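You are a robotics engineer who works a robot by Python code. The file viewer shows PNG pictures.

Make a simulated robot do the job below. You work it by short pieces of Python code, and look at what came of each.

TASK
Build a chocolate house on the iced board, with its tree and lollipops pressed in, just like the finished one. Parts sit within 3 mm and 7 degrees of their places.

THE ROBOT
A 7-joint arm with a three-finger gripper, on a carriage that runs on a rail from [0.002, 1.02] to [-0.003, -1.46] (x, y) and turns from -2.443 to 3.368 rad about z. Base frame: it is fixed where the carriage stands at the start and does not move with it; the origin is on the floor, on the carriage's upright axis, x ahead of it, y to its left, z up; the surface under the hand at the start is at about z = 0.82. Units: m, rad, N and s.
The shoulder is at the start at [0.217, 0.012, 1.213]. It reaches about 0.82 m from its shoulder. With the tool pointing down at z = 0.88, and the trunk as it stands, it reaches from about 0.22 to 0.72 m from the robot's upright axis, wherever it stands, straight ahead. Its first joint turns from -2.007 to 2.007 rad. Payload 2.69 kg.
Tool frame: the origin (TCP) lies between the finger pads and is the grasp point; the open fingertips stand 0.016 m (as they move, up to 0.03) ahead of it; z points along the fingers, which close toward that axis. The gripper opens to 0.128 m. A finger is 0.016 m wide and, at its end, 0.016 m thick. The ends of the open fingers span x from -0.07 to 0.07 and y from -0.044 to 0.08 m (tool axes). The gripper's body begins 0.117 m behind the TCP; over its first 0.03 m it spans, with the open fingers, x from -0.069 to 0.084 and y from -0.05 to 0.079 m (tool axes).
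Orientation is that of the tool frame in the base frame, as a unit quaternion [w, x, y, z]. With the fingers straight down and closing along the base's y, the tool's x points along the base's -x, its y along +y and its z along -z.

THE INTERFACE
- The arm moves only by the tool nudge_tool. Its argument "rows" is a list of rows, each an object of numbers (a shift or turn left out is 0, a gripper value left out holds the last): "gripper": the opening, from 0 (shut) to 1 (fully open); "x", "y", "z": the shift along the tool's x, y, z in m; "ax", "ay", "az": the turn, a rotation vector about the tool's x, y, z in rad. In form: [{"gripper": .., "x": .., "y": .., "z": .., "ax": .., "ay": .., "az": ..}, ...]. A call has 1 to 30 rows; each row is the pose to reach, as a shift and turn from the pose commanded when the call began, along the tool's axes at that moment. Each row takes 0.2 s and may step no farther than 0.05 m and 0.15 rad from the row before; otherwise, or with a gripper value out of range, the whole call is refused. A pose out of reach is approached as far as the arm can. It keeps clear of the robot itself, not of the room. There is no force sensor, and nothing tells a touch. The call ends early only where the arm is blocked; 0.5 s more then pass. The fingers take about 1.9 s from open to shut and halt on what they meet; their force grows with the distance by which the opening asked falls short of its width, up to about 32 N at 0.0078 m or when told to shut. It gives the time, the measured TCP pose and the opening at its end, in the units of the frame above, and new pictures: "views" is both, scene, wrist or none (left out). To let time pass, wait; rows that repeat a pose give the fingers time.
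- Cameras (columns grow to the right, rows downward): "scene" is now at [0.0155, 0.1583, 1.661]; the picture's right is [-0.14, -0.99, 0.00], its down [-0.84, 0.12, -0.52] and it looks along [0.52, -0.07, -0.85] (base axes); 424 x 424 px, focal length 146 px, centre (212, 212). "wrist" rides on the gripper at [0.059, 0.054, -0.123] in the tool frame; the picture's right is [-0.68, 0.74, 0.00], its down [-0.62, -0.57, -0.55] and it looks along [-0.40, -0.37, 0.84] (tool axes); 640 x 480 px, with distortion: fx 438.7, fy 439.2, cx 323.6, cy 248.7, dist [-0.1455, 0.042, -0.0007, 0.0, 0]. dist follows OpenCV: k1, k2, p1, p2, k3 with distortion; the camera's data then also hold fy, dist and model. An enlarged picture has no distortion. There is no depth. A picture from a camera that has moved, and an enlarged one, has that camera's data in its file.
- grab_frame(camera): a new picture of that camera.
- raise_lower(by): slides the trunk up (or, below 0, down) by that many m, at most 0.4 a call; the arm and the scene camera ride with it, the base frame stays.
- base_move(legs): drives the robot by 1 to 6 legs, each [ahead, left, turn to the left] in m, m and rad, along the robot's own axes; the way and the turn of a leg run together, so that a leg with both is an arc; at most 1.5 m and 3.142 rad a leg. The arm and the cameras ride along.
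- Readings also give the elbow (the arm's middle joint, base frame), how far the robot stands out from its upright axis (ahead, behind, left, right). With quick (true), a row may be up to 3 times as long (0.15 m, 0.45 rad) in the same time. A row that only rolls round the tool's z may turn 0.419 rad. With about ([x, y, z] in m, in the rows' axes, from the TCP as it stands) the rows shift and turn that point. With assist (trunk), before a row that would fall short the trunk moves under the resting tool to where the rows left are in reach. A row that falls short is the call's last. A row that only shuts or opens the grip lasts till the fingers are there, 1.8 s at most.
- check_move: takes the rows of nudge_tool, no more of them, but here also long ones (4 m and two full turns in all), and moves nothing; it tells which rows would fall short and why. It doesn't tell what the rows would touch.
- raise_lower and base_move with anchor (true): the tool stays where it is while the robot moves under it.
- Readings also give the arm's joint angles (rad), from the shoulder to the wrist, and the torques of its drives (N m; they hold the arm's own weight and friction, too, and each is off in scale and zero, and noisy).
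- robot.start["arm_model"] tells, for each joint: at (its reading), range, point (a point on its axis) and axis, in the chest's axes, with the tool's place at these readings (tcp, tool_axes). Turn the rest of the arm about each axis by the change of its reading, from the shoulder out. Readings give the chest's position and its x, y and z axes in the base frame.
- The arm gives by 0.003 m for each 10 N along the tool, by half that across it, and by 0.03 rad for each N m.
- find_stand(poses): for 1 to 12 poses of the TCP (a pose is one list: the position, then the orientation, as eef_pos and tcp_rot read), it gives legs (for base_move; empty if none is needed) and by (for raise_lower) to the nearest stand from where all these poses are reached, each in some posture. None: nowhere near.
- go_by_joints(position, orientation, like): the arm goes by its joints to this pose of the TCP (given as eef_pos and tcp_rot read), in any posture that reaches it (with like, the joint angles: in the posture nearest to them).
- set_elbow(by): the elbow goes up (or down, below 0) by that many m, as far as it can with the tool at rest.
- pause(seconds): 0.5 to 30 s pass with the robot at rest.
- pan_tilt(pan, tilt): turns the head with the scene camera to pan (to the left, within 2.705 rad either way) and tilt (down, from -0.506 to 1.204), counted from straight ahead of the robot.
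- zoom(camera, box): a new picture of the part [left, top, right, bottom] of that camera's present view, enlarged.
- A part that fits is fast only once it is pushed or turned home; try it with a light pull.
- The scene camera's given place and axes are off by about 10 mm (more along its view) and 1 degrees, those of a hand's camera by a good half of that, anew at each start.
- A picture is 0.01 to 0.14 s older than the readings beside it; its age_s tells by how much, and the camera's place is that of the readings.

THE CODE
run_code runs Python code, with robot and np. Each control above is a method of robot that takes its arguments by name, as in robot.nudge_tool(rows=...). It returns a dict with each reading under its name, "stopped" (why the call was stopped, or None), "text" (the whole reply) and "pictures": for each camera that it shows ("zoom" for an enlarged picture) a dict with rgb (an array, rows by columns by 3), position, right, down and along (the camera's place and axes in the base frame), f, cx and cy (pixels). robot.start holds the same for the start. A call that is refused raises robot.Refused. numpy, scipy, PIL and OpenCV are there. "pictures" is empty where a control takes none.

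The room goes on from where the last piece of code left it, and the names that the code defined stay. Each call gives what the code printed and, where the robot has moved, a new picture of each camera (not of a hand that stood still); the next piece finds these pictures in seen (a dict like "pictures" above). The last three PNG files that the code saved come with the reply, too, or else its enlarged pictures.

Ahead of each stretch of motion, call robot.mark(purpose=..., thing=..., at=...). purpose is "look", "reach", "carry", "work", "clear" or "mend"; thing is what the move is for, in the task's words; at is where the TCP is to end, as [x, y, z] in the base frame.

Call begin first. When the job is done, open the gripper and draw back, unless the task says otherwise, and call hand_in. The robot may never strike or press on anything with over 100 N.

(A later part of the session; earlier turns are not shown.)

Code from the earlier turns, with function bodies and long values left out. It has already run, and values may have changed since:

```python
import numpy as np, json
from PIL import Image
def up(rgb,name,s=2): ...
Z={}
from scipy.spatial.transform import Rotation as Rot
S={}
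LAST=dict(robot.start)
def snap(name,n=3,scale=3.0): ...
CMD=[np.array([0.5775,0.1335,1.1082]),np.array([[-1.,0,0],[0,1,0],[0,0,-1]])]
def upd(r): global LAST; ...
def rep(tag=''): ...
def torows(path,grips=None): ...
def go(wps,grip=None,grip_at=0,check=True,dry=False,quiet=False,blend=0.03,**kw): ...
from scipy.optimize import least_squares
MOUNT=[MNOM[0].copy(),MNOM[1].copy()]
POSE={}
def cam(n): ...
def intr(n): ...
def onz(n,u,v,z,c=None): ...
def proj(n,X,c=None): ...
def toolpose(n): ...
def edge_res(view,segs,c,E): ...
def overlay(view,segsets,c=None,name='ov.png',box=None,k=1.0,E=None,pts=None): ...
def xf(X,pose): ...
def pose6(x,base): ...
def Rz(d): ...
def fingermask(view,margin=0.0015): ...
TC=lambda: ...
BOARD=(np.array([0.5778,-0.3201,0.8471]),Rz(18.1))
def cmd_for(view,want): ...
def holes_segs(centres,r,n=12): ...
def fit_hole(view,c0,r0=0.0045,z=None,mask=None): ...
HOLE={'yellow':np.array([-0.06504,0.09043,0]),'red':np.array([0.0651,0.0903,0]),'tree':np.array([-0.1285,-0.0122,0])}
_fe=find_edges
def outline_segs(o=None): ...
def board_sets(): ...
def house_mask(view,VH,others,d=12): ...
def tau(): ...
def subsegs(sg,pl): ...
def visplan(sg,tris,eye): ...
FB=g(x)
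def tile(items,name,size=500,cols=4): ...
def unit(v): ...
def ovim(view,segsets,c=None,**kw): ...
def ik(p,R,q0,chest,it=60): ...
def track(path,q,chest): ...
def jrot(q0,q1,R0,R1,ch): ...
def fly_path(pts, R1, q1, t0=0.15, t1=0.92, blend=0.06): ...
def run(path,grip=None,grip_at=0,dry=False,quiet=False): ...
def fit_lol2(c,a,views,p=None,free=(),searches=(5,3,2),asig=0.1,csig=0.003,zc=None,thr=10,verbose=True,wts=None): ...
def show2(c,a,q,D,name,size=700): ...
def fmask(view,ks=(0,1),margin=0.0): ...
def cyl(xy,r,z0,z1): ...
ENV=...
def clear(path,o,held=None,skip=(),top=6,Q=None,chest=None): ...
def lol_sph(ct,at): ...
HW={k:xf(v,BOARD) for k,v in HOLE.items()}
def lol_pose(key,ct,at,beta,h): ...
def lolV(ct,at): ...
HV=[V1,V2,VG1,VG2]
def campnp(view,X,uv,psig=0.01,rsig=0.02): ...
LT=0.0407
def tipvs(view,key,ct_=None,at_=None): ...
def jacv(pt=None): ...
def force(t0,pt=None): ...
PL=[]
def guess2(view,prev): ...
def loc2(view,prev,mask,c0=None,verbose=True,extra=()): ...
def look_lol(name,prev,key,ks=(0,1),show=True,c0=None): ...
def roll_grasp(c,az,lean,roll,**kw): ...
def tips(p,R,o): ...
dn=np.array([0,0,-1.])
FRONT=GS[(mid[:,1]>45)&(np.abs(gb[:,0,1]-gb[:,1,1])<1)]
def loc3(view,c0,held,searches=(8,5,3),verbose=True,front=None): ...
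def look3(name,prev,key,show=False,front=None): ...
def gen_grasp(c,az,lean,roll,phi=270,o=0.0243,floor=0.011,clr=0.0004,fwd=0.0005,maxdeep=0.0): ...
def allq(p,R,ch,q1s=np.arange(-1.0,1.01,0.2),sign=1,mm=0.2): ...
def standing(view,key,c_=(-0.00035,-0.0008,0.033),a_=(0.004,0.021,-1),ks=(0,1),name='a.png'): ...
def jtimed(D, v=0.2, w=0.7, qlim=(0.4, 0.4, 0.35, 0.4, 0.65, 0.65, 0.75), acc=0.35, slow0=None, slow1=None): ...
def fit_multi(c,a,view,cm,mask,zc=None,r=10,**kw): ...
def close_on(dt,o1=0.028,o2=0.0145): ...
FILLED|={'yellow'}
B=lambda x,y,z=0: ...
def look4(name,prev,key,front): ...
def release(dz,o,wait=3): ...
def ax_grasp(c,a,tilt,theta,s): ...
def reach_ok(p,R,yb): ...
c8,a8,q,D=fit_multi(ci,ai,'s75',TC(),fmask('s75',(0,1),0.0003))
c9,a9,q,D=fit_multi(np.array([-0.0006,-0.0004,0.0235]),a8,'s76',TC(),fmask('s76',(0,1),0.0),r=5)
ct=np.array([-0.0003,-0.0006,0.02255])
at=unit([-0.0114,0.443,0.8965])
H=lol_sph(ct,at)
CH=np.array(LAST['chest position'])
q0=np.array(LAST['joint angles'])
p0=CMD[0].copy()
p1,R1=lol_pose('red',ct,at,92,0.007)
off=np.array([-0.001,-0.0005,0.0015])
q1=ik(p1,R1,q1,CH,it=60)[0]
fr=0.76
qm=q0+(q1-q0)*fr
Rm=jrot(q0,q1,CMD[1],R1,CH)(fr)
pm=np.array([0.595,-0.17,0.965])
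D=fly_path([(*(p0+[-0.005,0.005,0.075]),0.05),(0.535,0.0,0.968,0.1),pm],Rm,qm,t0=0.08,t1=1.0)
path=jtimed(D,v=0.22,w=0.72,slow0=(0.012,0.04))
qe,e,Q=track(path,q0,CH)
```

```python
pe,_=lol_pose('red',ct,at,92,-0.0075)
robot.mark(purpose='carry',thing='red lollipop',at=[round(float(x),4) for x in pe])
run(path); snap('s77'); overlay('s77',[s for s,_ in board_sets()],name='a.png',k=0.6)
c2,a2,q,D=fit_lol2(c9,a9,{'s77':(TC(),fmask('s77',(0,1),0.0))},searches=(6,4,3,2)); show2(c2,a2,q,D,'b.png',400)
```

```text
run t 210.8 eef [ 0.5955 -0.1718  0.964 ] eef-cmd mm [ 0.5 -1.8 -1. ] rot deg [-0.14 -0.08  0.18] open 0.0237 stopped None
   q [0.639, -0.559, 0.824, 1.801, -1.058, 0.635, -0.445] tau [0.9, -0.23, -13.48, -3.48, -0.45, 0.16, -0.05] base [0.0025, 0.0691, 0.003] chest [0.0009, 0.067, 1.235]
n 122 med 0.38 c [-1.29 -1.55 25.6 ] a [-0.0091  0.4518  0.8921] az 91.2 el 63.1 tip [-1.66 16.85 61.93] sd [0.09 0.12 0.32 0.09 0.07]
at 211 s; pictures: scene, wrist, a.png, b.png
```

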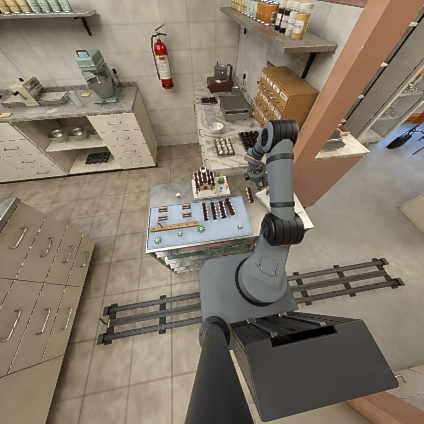

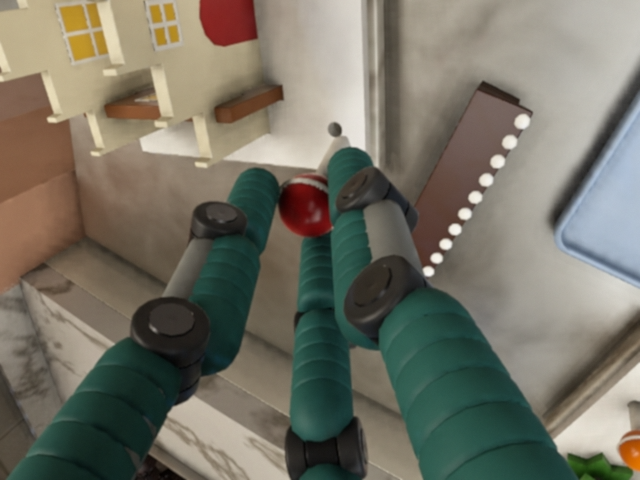

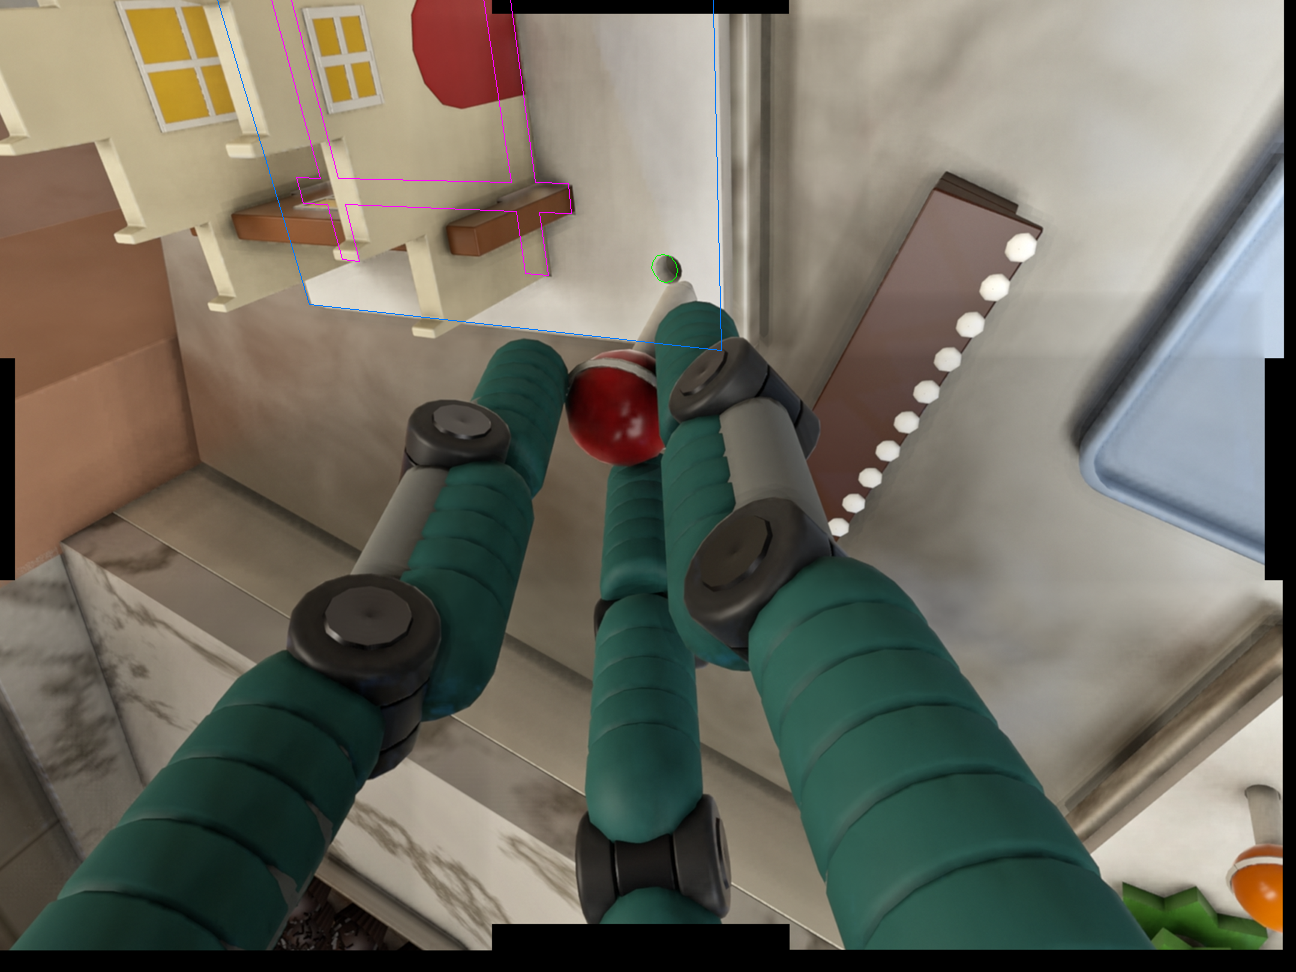

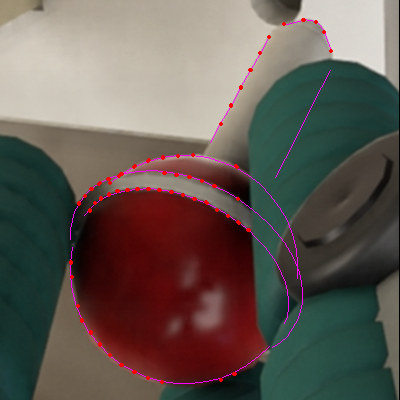

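```python
z=robot.zoom(camera='scene',box=[140,160,260,260])['pictures']['zoom']; up(z['rgb'],'c.png',2); Z['sc77']=z
POSE.pop('s77',None); FR3=np.r_[FRONT,np.array([[B(49.6,58.9),B(49.6,46.7)]])]
m=house_mask('s77',lolV(ct,at),HV+PL,d=10); loc2('s77',None,m,c0=cam('s77')); E=loc3('s77',cam('s77'),lolV(ct,at),front=FR3)
p1,R1=lol_pose('red',ct,at,92,0.005); c1=cmd_for('s77',(p1,R1)); q0=np.array(LAST['joint angles']); q1=ik(p1,R1,q0+[0,0,0.2,-0.3,0,0.1,0.7],CH,it=60)[0]
D=fly_path([(*(c1[0]+[0,0.003,0.035]),0.03),c1[0]],c1[1],q1,t0=0.0,t1=0.75)
path=jtimed(D,v=0.12,w=0.7,slow1=(0.02,0.035)); run(path,dry=True); clear(path,0.0237,H,top=4)
run(path); snap('s78'); c0=guess2('s78','s77'); m=house_mask('s78',lolV(ct,at),HV+PL,d=10)
overlay('s78',[s for s,_ in board_sets()],c=c0,name='a.png',k=0.6)
c2,a2,q,D=fit_lol2(c9,a9,{'s78':(TC(),fmask('s78',(0,1),0.0))},searches=(6,4,3,2)); show2(c2,a2,q,D,'b.png',500)
```

```text
loc n 104 med 0.15 inl 0.95 tool [ 0.5956 -0.1727  0.9648] -cmd [ 0.63 -2.7  -0.21] deg [-0.29  0.07  0.17] vs readings [ 0.4 -0.8  0. ] sd [0.49 0.28 0.46]
loc3 n 142 med 0.44 inl 0.89 -cmd [ 1.09 -2.72 -3.25] deg [-0.72 -0.28  0.11] sd [0.61 0.32 0.9 ]
12 rows; every row is in reach | my ik err 0.0 end q [ 0.65 -0.52  1.05  1.52 -0.99  0.74  0.29] min|q6| 0.64 margin 0.78 max step [0.   0.01 0.03 0.04 0.02 0.02 0.11]
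  clear: held-board 8 (row 11, z55), hand-walls 30 (row 11, z21), held-walls 31 (row 11, z23), held-table 32 (row 11, z55)
run t 213.7 eef [ 0.611  -0.2023  0.9159] eef-cmd mm [ 0.7 -0.8  0.2] rot deg [-0.15  0.16  0.45] open 0.0237 stopped None
   q [0.632, -0.497, 1.054, 1.52, -0.991, 0.744, 0.278] tau [0.74, -0.21, -14.78, -3.7, -0.42, 0.12, -0.02] base [0.0025, 0.0691, 0.003] chest [0.0008, 0.0669, 1.235]
n 110 med 0.39 c [-0.93 -1.05 24.29] a [-0.0057  0.4484  0.8938] az 90.7 el 63.4 tip [-1.16 17.22 60.69] sd [0.09 0.11 0.28 0.13 0.1 ]
at 214 s; pictures: scene, wrist, c.png, a.png, b.png
```

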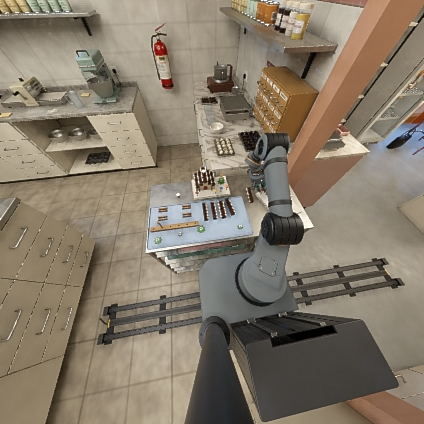

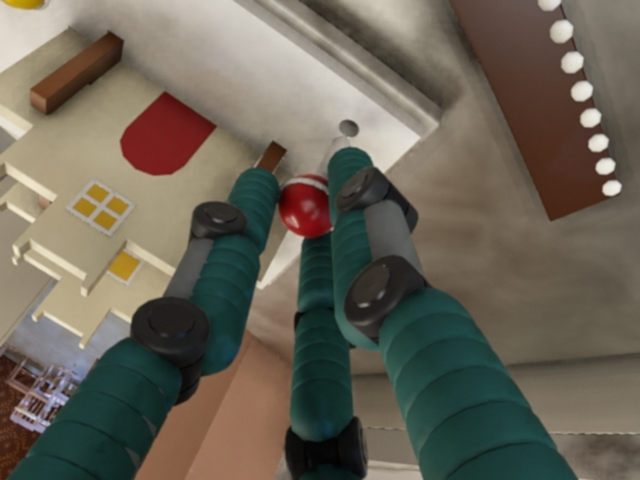

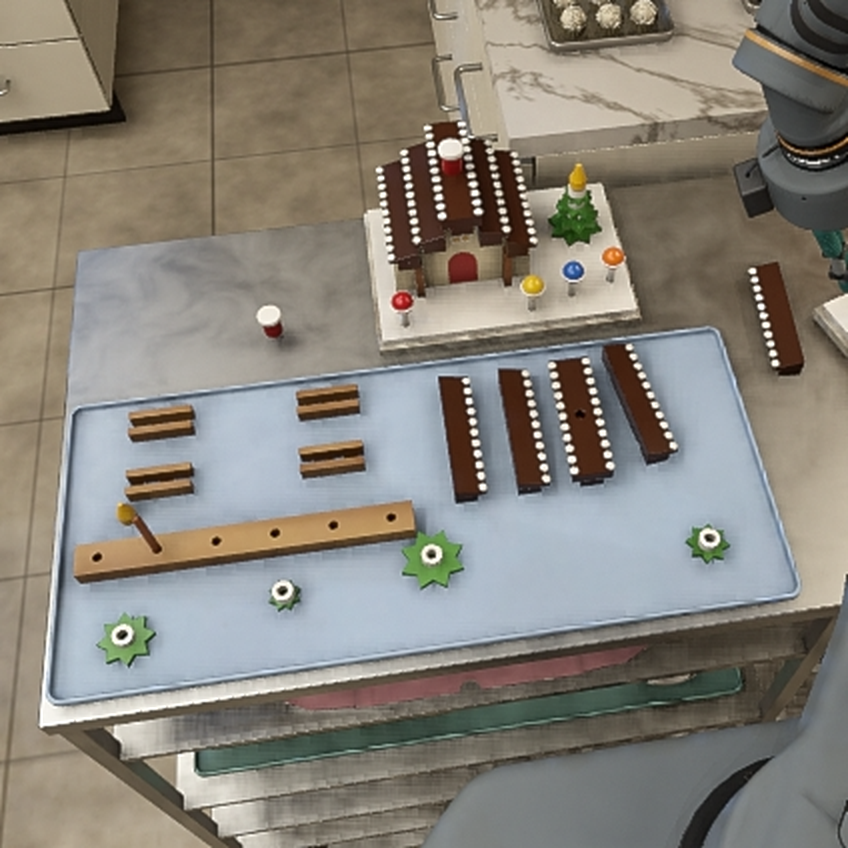

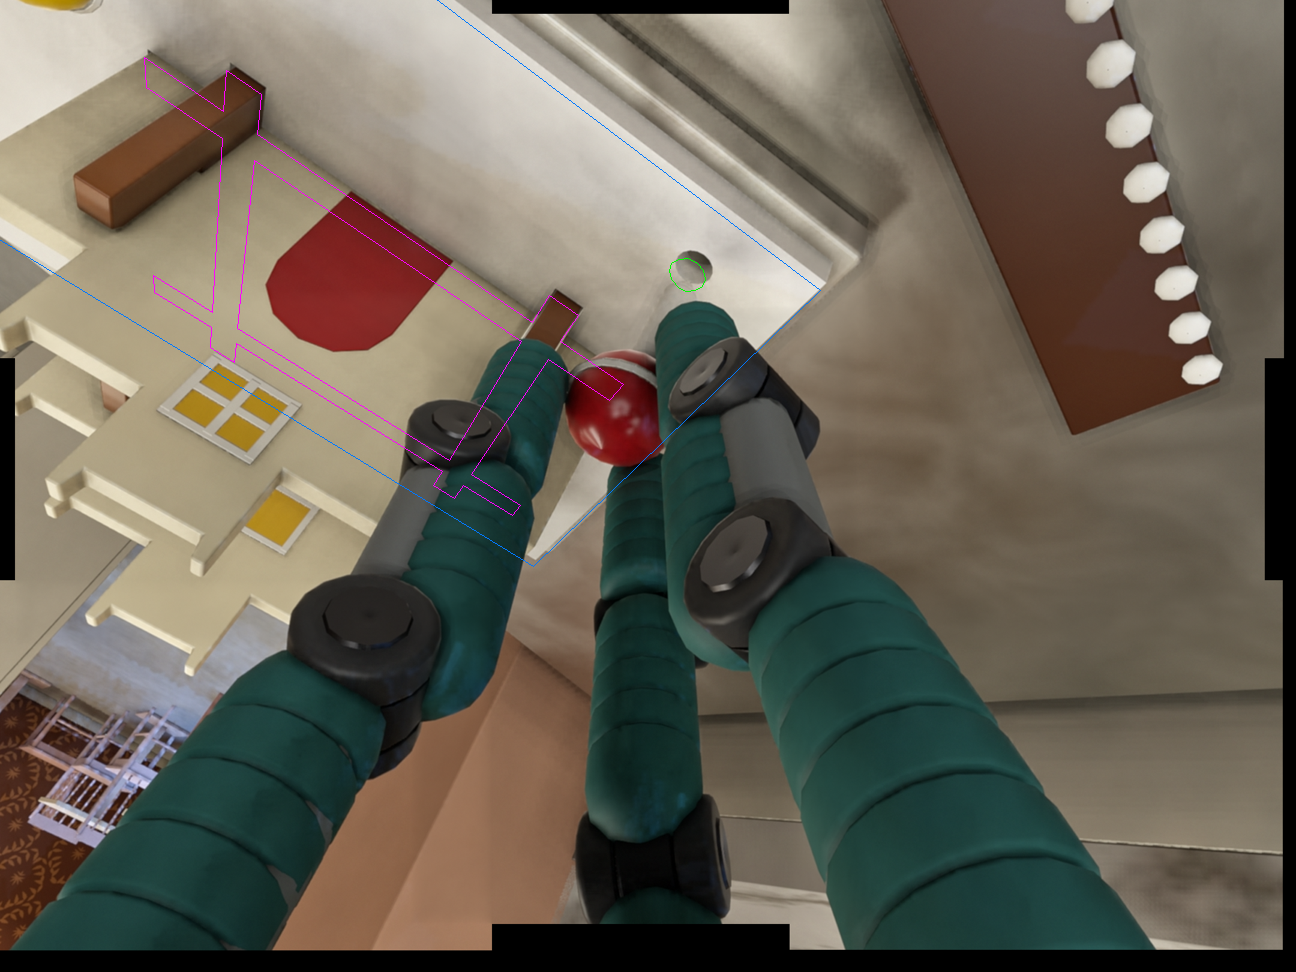

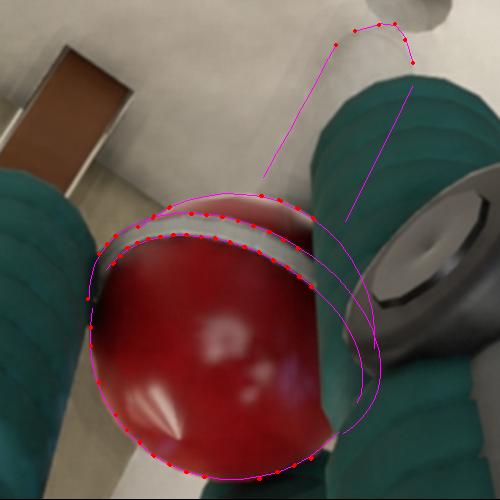

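```python
k=1/0.6
X=np.array([HW['red'],B(90.2,108.6),B(-49.6,58.9),B(-70.2,46.7),B(40.5,58.9)]); uv=np.array([(694,267.5),(829,281),(232,64),(149,50),(556,289)])*k
c0=campnp('s78',X,uv,psig=0.004,rsig=0.004)
FR4=np.array([[B(-40.5,46.7),B(38,46.7)],[B(-49.6,58.9),B(-40.5,58.9)],[B(40.5,58.9),B(49.6,58.9)],[B(-70.2,46.7),B(-53,46.7)],[B(-40.5,46.7),B(-40.5,58.9)]])
E=loc3('s78',c0,lolV(ct,at)*1.0,searches=(8,5,3),front=FR4); d=tipvs('s78','red')
hc=fit_hole('s78',HW['red'],mask=None); print(hc,(hc[0]-HW['red'])*1e3)
t=toolpose('s78'); s=(c2[0]+0.0003)/(c2[0]-MOUNT[0][0]); tip2=c2+a2*LT; tipc=tip2-(tip2-MOUNT[0])*s; print('fit tip',(xf(tip2,t)-HW['red'])*1e3,'corrected',(xf(tipc,t)-HW['red'])*1e3)
overlay('s78',[FR4,xf(outline_segs(),BOARD),holes_segs([HW['red']],0.0045,16)],E=E,name='a.png',box=(150,0,1500,1000),k=1.0)
```

```text
pnp [ 0.2 -2.7 -0.4] [ 0.11  0.02 -0.1 ] [ 1.8 -0.4 -0.7  1.2 -0.7 -0.9  0.5  1.2 -0.9 -1.3]
loc3 n 163 med 0.15 inl 1.0 -cmd [ 0.87 -2.14 -0.56] deg [-0.75 -0.09  0.35] sd [0.12 0.06 0.18]
tip-hole mm [0.34 0.51 7.71] ball-hole [ 0.02  0.56 48.41] tilt deg [ 0.4 -0.1]
(array([ 0.6121, -0.2146,  0.8468]), np.float64(0.004496542777323442), 30, np.float64(0.0124028429825721)) [0.0209 0.1667 0.    ]
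fit tip [ 0.7909 -0.3895  6.3495] corrected [0.076  0.973  8.1657]
at 214 s; pictures: a.png
```

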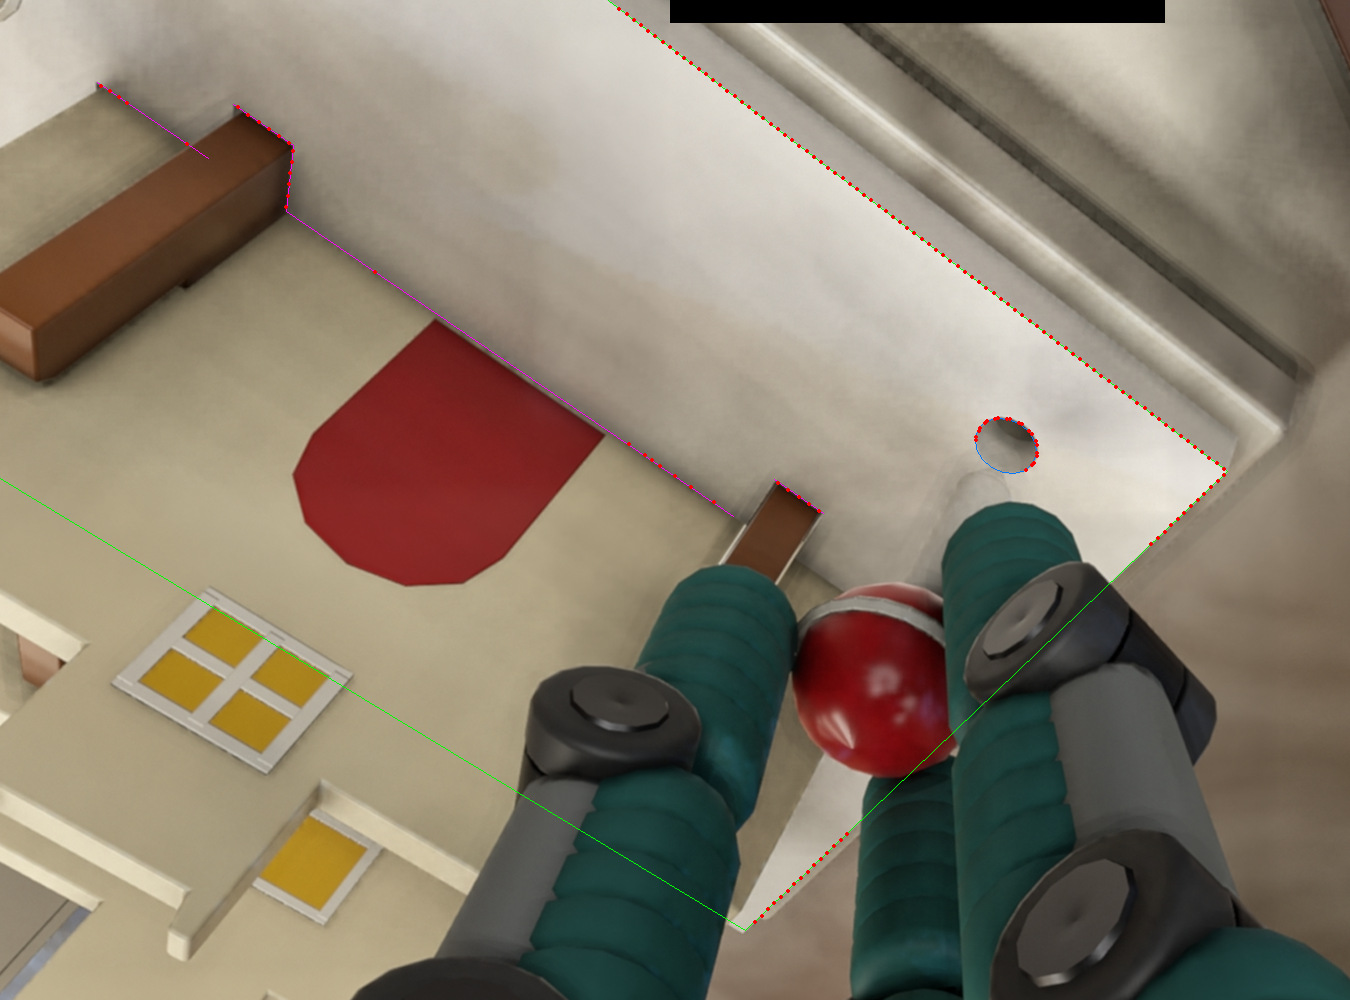

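```python
tau0=tau(); z0=CMD[0][2]; FILLED|={'red'}
pB=CMD[0]+[-0.0003,-0.0003,-0.0128]
go([(np.r_[pB[:2],z0-0.004],CMD[1],0.002),(pB,CMD[1])],v=0.015,slow1=(0.006,0.009)); F=force(tau0,ct); print(F)
if F[2]<4:
    robot.mark(purpose='work',thing='red lollipop',at=[round(float(x),4) for x in CMD[0]-[0,0,0.002]])
    go([(np.r_[pB[:2],z0-0.0195],CMD[1])],v=0.01); print(force(tau0,ct))
d,c2,a2=look4('s79','s78','red',FR4)
```

```text
go t 215.1 eef [ 0.6101 -0.2022  0.9024] eef-cmd mm [ 0.1 -0.4 -0.5] rot deg [-0.01  0.18 -0.03] open 0.0237 stopped None
   q [0.634, -0.496, 1.089, 1.504, -1.0, 0.728, 0.302] tau [-0.22, 0.18, -14.22, -3.92, -0.27, 0.27, -0.05] base [0.0025, 0.0691, 0.003] chest [0.0008, 0.067, 1.235]
[-0.1  0.2  1. ]
go t 216.0 eef [ 0.6122 -0.2031  0.8998] eef-cmd mm [ 2.2 -1.3  3.6] rot deg [-0.15  0.06 -0.  ] open 0.0237 stopped None
   q [0.634, -0.496, 1.101, 1.496, -1.005, 0.723, 0.312] tau [-1.19, -0.29, -11.13, -1.99, 0.42, 0.14, 0.08] base [0.0025, 0.0691, 0.003] chest [-0.001, 0.0671, 1.2355]
[ 1.3 -1.7  6.8]
loc3 n 150 med 0.06 inl 1.0 -cmd [ 1.35 -2.92  2.94] deg [-0.57 -0.13  0.02] sd [0.13 0.05 0.16]
tip-hole mm [ 0.5  -0.38 -8.32] ball-hole [ 0.15 -0.46 32.38] tilt deg [0.5 0.1]
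n 117 med 0.46 c [-1.91 -2.23 26.79] a [-0.0169  0.408   0.9128] az 92.4 el 65.9 tip [-2.6  14.38 63.96] sd [0.09 0.12 0.31 0.11 0.09] 
   fit world [ 1.95 -3.69 29.3 ] [ 0.94 -2.08]
at 216 s; pictures: scene, wrist, b.png, a.png
```

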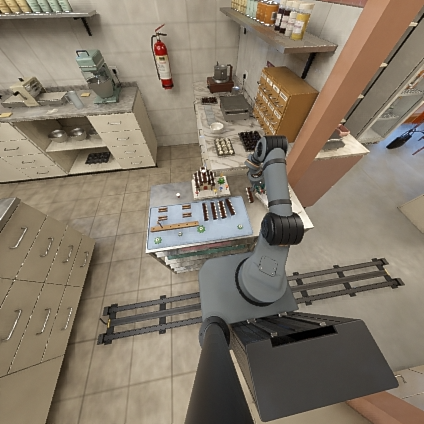

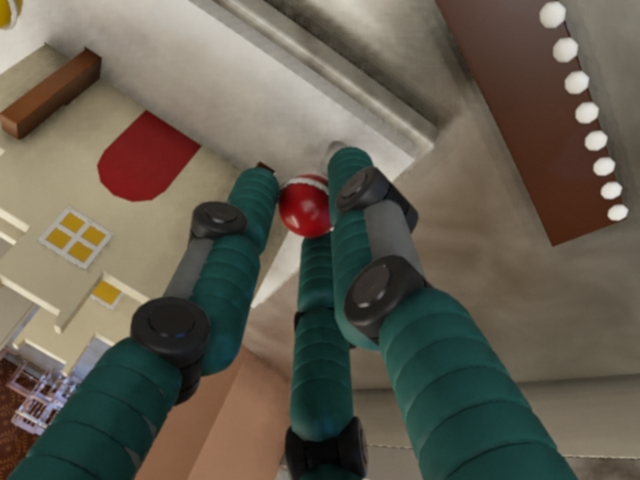

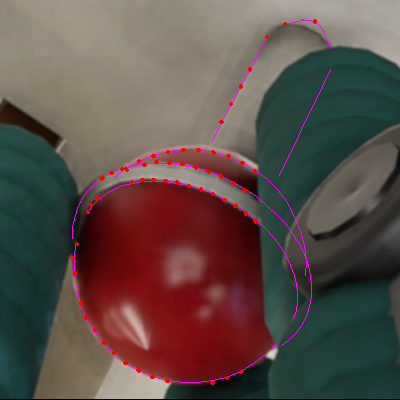

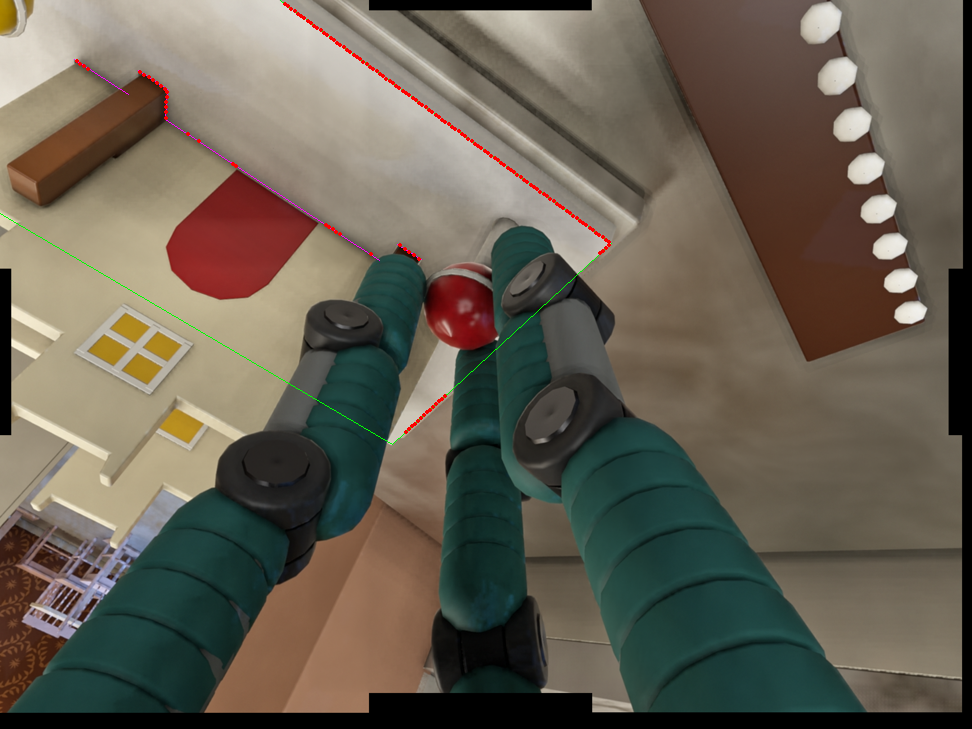

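```python
pn=CMD[0]-[0,0,0.0022]
r=robot.nudge_tool(rows=torows([((CMD[0]+pn)/2,CMD[1]),(pn,CMD[1]),(pn,CMD[1])])); CMD[0]=pn; upd(r); rep('press'); print(force(tau0,ct))
d,c2,a2=look4('s80','s79','red',FR4); tile([('s78',1080,600,200),('s79',1080,600,200),('s80',1080,600,200)],'a.png',size=600,cols=3)
```

```text
press t 216.7 eef [ 0.6122 -0.2031  0.8998] eef-cmd mm [ 2.2 -1.3  5.8] rot deg [-0.26 -0.03  0.13] open 0.0237 stopped None
   q [0.632, -0.496, 1.103, 1.494, -1.007, 0.724, 0.312] tau [-1.12, -0.94, -9.98, -1.05, 0.74, -0.16, 0.0] base [0.0025, 0.0691, 0.003] chest [-0.0015, 0.0672, 1.2355]
[ 1.6 -3.   9.3]
loc3 n 148 med 0.06 inl 1.0 -cmd [ 1.3  -2.87  5.15] deg [-0.62 -0.18 -0.01] sd [0.13 0.05 0.17]
tip-hole mm [ 0.51 -0.38 -8.3 ] ball-hole [ 0.13 -0.42 32.39] tilt deg [0.5 0.1]
n 121 med 0.45 c [-1.94 -2.26 26.83] a [-0.0153  0.4088  0.9125] az 92.1 el 65.9 tip [-2.56 14.39 64.  ] sd [0.08 0.12 0.3  0.11 0.08] 
   fit world [ 1.96 -3.7  29.29] [ 0.9  -2.08]
at 217 s; pictures: scene, wrist, b.png, a.png
```

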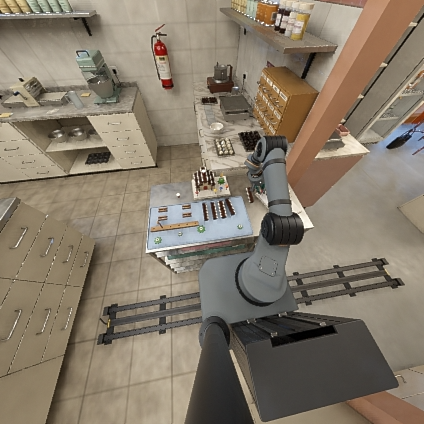

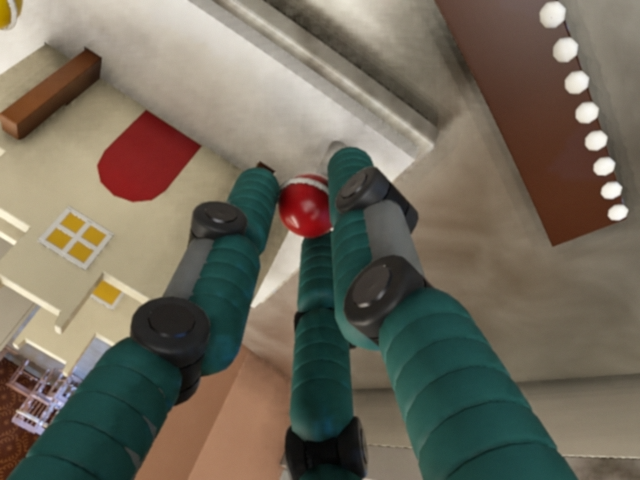

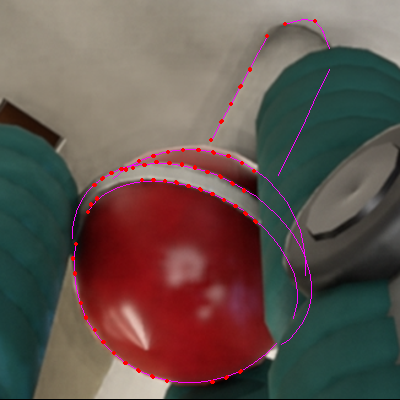

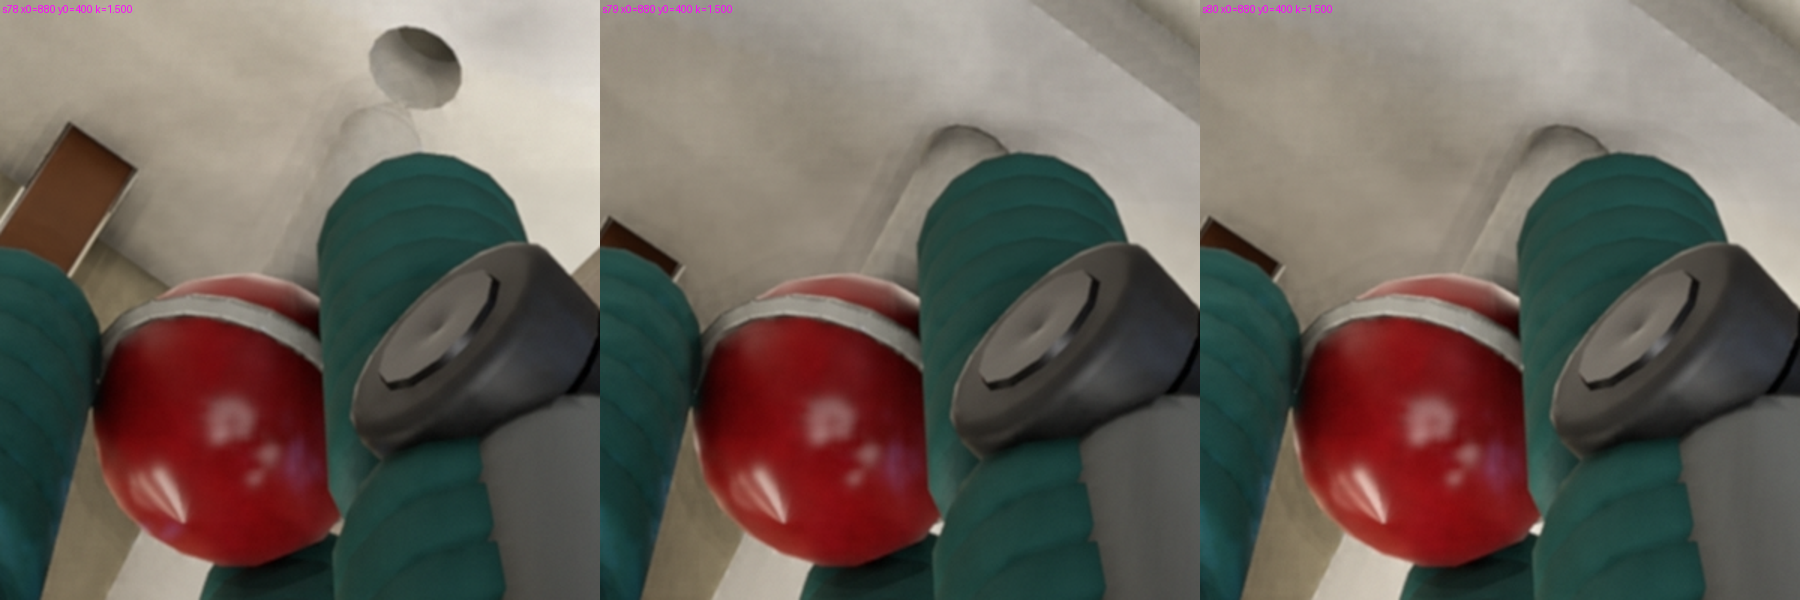

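```python
p0=CMD[0].copy(); pn=p0+[0,0,0.0063]
r=robot.nudge_tool(rows=torows([(p0+(pn-p0)*f,CMD[1]) for f in(0.35,0.7,0.92,1,1)])); CMD[0]=pn; upd(r); rep('pull'); print(force(tau0,ct),tau()-tau0)
d,c2,a2=look4('s81','s80','red',FR4); tile([('s80',1080,600,200),('s81',1080,600,200)],'a.png',size=400,cols=2)
```

```text
pull t 217.8 eef [ 0.6123 -0.2032  0.8998] eef-cmd mm [ 2.3 -1.4 -0.5] rot deg [ 0.1  -0.02  0.13] open 0.0237 stopped None
   q [0.634, -0.497, 1.098, 1.503, -1.007, 0.723, 0.314] tau [-0.33, -0.31, -14.61, -3.7, -0.05, 0.6, -0.05] base [0.0025, 0.0691, 0.003] chest [0.0013, 0.0668, 1.2343]
[ 1.3 -1.3 -1.2] [-1.07 -0.1   0.17  0.    0.37  0.48 -0.03]
loc3 n 143 med 0.05 inl 1.0 -cmd [ 1.39 -2.94 -1.15] deg [-0.53 -0.1   0.  ] sd [0.13 0.05 0.16]
tip-hole mm [ 0.52 -0.36 -8.31] ball-hole [ 0.19 -0.47 32.38] tilt deg [0.5 0.2]
n 120 med 0.49 c [-1.86 -2.17 26.59] a [-0.0141  0.4107  0.9117] az 92.0 el 65.7 tip [-2.43 14.56 63.72] sd [0.09 0.13 0.31 0.16 0.13] 
   fit world [ 1.92 -3.55 29.45] [ 0.75 -1.88]
at 218 s; pictures: scene, wrist, b.png, a.png
```

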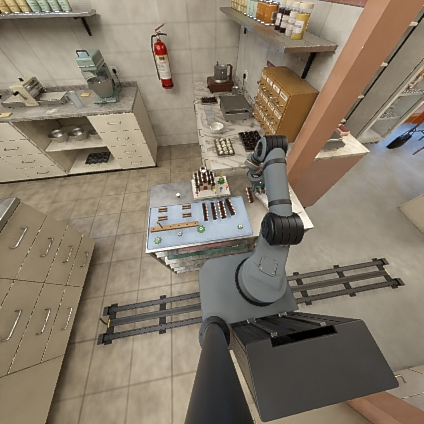

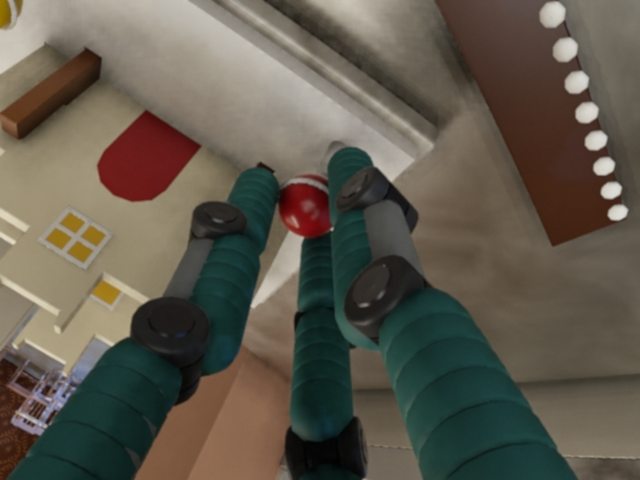

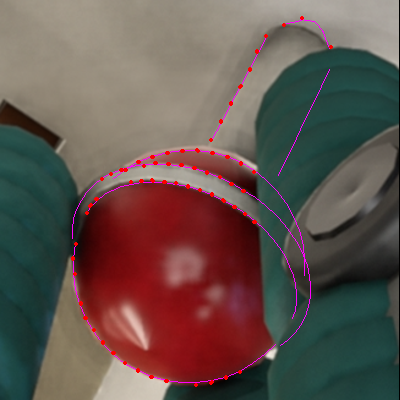

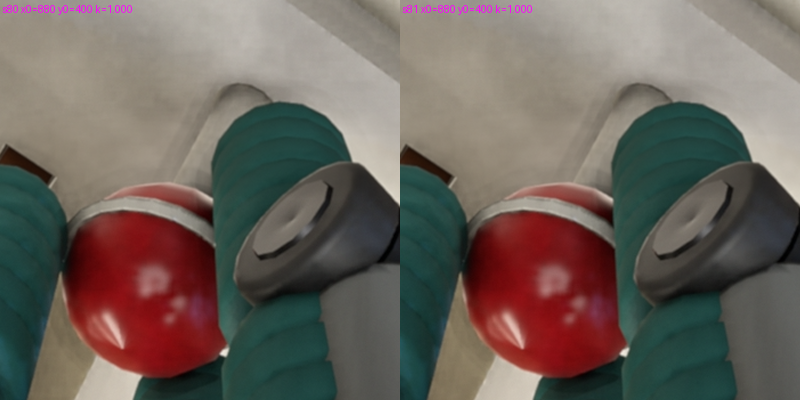

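```python
robot.mark(purpose='clear',thing='red lollipop',at=[round(float(x),4) for x in CMD[0]-CMD[1][:,2]*0.05])
release(-0.0012,0.036,2)
snap('s82'); E=loc3('s82',guess2('s82','s81'),lolV(ct,at),searches=(16,9,5,3),front=FR4)
standing('s82','red',c_=(0.0005,-0.0008,0.032),a_=(0.008,0.0,-1))
PL.append(lolV(HW['red']+[0,0,0.033],dn)); ENV['red']=cyl(HW['red'][:2],0.0125,0.869,0.892); ENV['red_s']=cyl(HW['red'][:2],0.004,0.846,0.87)
print(FB); FT=xf(HOLE['tree']+[0,0,0.04],FB); it=[]
for w in list(S)+[k for k in Z if not k.endswith('_c')]:
    try:
        cm=cam(w); u=proj(w,FT); dd=(FT-cm[0])@cm[1][:,2]; sh=(S[w] if w in S else Z[w])['rgb'].shape
        if dd>0 and 0<u[0]<sh[1] and 0<u[1]<sh[0] and (w not in S or not fingermask(w)[int(u[1]),int(u[0])]): it.append((w,int(u[0]),int(u[1]),int(intr(w)[0]*0.06/dd)))
    except Exception as e: print(w,e)
it.sort(key=lambda t:-t[3]); print(it); tile(it[:12],'b.png',size=480,cols=4)
```

```text
open t 218.9 eef [ 0.6087 -0.202   0.9003] eef-cmd mm [-1.3 -0.2  1.2] rot deg [-0.01 -0.02  0.13] open 0.0363 stopped None
   q [0.635, -0.499, 1.098, 1.504, -1.009, 0.721, 0.319] tau [0.28, 0.37, -14.98, -3.93, -0.34, 0.23, -0.08] base [0.0025, 0.0691, 0.003] chest [0.0008, 0.0671, 1.2344]
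loc3 n 139 med 0.08 inl 1.0 -cmd [ 0.47 -1.85  0.02] deg [-0.54 -0.11 -0.  ] sd [0.17 0.07 0.17]
red n 198 ball [ 0.82 -0.89 31.62] tilt [-0.79  0.91]
(array([0.764 , 0.1691, 0.8469]), array([[ 0.0025, -1.    ,  0.    ],
       [ 1.    ,  0.0025,  0.    ],
       [ 0.    ,  0.    ,  1.    ]]))
[('s0', 1273, 960, 181), ('s1', 863, 1234, 154), ('wtree', 386, 377, 146), ('whouse', 87, 393, 108), ('house', 302, 148, 69), ('sc77', 293, 94, 28)]
at 219 s; pictures: scene, wrist, a.png, b.png
```

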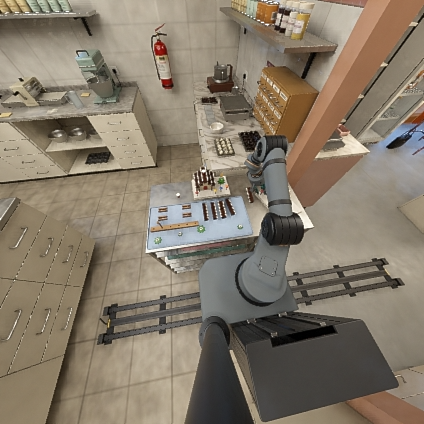

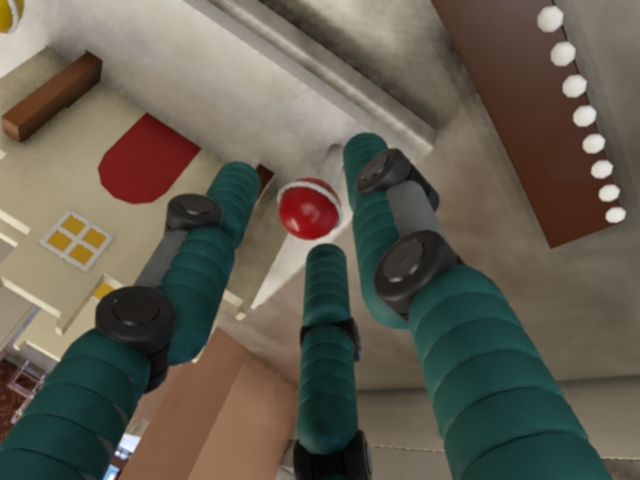

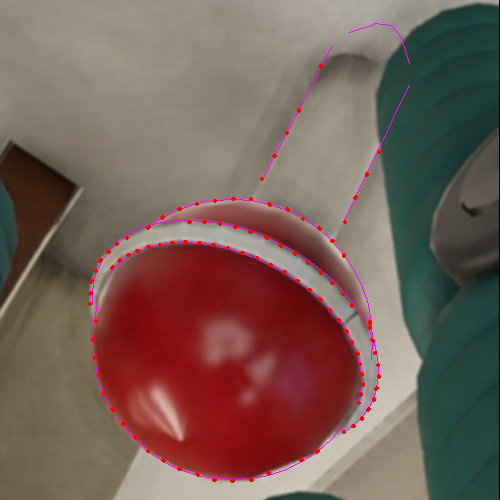

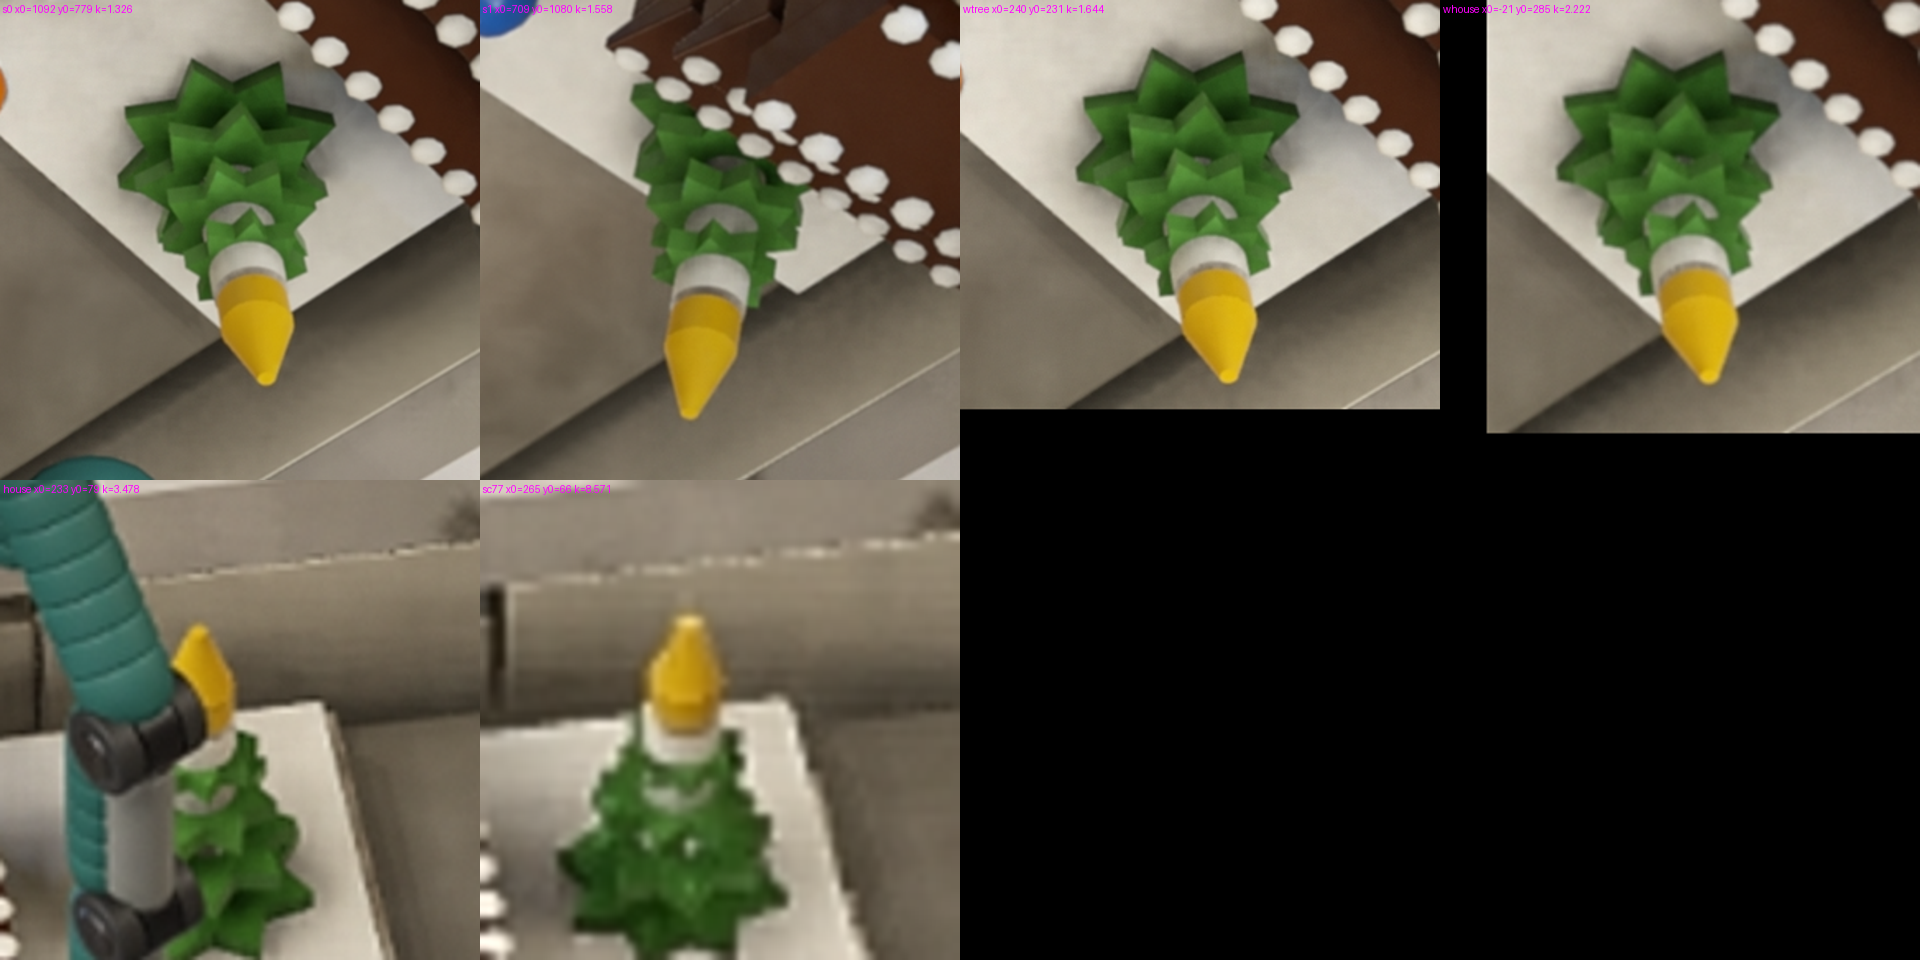

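```python
def star_model(p):
    Ro,Ri,t,rh,hh,rb=p; A=np.radians(np.arange(16)*22.5); r=np.where(np.arange(16)%2==0,Ro,Ri); P=np.stack([r*np.cos(A),r*np.sin(A),0*A],1); Tz=P+[0,0,t]; sg=[];tr=[]
    for i in range(16):
        j=(i+1)%16; sg+=[(Tz[i],Tz[j]),(P[i],P[j])]; tr+=[(P[i],P[j],Tz[j]),(P[i],Tz[j],Tz[i]),(Tz[i],Tz[j],np.array([0,0,t]))]
        if i%2==0: sg.append((P[i],Tz[i]))
    n=20; A=np.arange(n)*2*np.pi/n; E_=np.stack([np.cos(A),np.sin(A),0*A],1); rr=rh/np.cos(np.pi/n)**0.66
    for i in range(n):
        j=(i+1)%n; a,b=E_[i]*rr,E_[j]*rr; lo=np.array([0,0,t+1e-5]); hi=np.array([0,0,hh])
        sg+=[(a+hi,b+hi),(a+lo,b+lo),(E_[i]*rb+hi,E_[j]*rb+hi)]; tr+=[(a+lo,b+lo,b+hi),(a+lo,b+hi,a+hi),(a+hi,b+hi,hi)]
    return np.array(sg),np.array(tr),np.zeros((0,3))
def fit_star(pose,par,views,free=(),searches=(8,4,3),psig=(0.003,0.003,0.003,0.01,0.01,0.1),verbose=True,thr=10):
    par0=np.array(par,float); free=list(free); x=np.zeros(6+len(free))
    def get(x):
        p=par0.copy(); p[free]+=x[6:]; return pose6(x[:6],pose),p
    for sr in searches:
        ps,p=get(x); sg,tr,_=star_model(p); D=[]
        for v,(c,m) in views.items():
            pl=visplan(xf(sg,ps),xf(tr,ps),c[0]); D.append((v,c,pl,_fe(v,subsegs(xf(sg,ps),pl),c,sr,7,m,0,thr,1.5)))
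        def res(x):
            ps,p=get(x); sg=xf(star_model(p)[0],ps)
            return np.concatenate([edge_res(v,subsegs(sg,pl),c,E) for v,c,pl,E in D if len(E)]+[x[:6]/np.array(psig),x[6:]/0.002])
        sol=least_squares(res,x,loss='cauchy',f_scale=2 if sr>6 else 1,x_scale=0.001); x=sol.x
    ps,p=get(x); sd=np.sqrt(np.diag(np.linalg.inv(sol.jac.T@sol.jac)))
    if verbose: print('n',len(sol.fun),'med',np.median(np.abs(sol.fun)).round(2),'pos',np.round(ps[0]*1e3,2),'ypr',Rot.from_matrix(ps[1]).as_euler('ZYX',degrees=True).round(2),'sd',np.round(sd[:3]*1e3,2),('par '+str(np.round(p*1e3,2))) if free else '')
    return ps,p,D
def show_star(ps,p,D,name,size=500):
    out=Image.new('RGB',(size*len(D),size))
    for i,(v,cm,pl,E) in enumerate(D):
        sg=subsegs(xf(star_model(p)[0],ps),pl); uv=proj(v,sg,cm).reshape(-1,2); m=(uv.min(0)+uv.max(0))/2; hh=(uv.max(0)-uv.min(0)).max()/2+15
        out.paste(ovim(v,[sg],cm,box=tuple(int(t) for t in(m[0]-hh,m[1]-hh,m[0]+hh,m[1]+hh)),k=size/2/hh,E=E),(i*size,0))
    out.save(name)
def star_init(v,hub,tip,zt=0.8325,zh=0.842):
    c=onz(v,*hub,zh); t=onz(v,*tip,zt); d=t-c; return (np.r_[c[:2],0.8275],Rz(np.degrees(np.arctan2(d[1],d[0])))),np.hypot(*d[:2])
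k=1/0.6; ps,Ro=star_init('s36',(281*k,280*k),(204*k,199*k)); print(ps[0],Ro)
ps3,SP3,D=fit_star(ps,[Ro,Ro*0.68,0.005,0.0095,0.0145,0.005],{'s36':(cam('s36'),fingermask('s36'))},free=range(6),searches=(14,8,5,3),psig=(0.003,0.003,0.0005,0.005,0.005,0.1)); show_star(ps3,SP3,D,'a.png',800)
```

```text
[ 0.3935 -0.0083  0.8275] 0.02004236835512543
n 292 med 0.24 pos [394.31  -8.65 827.52] ypr [-105.86   -0.26    0.11] sd [0.35 0.23 0.5 ] par [19.95 13.6   5.87  8.94 14.95  4.47]
at 219 s; pictures: a.png
```

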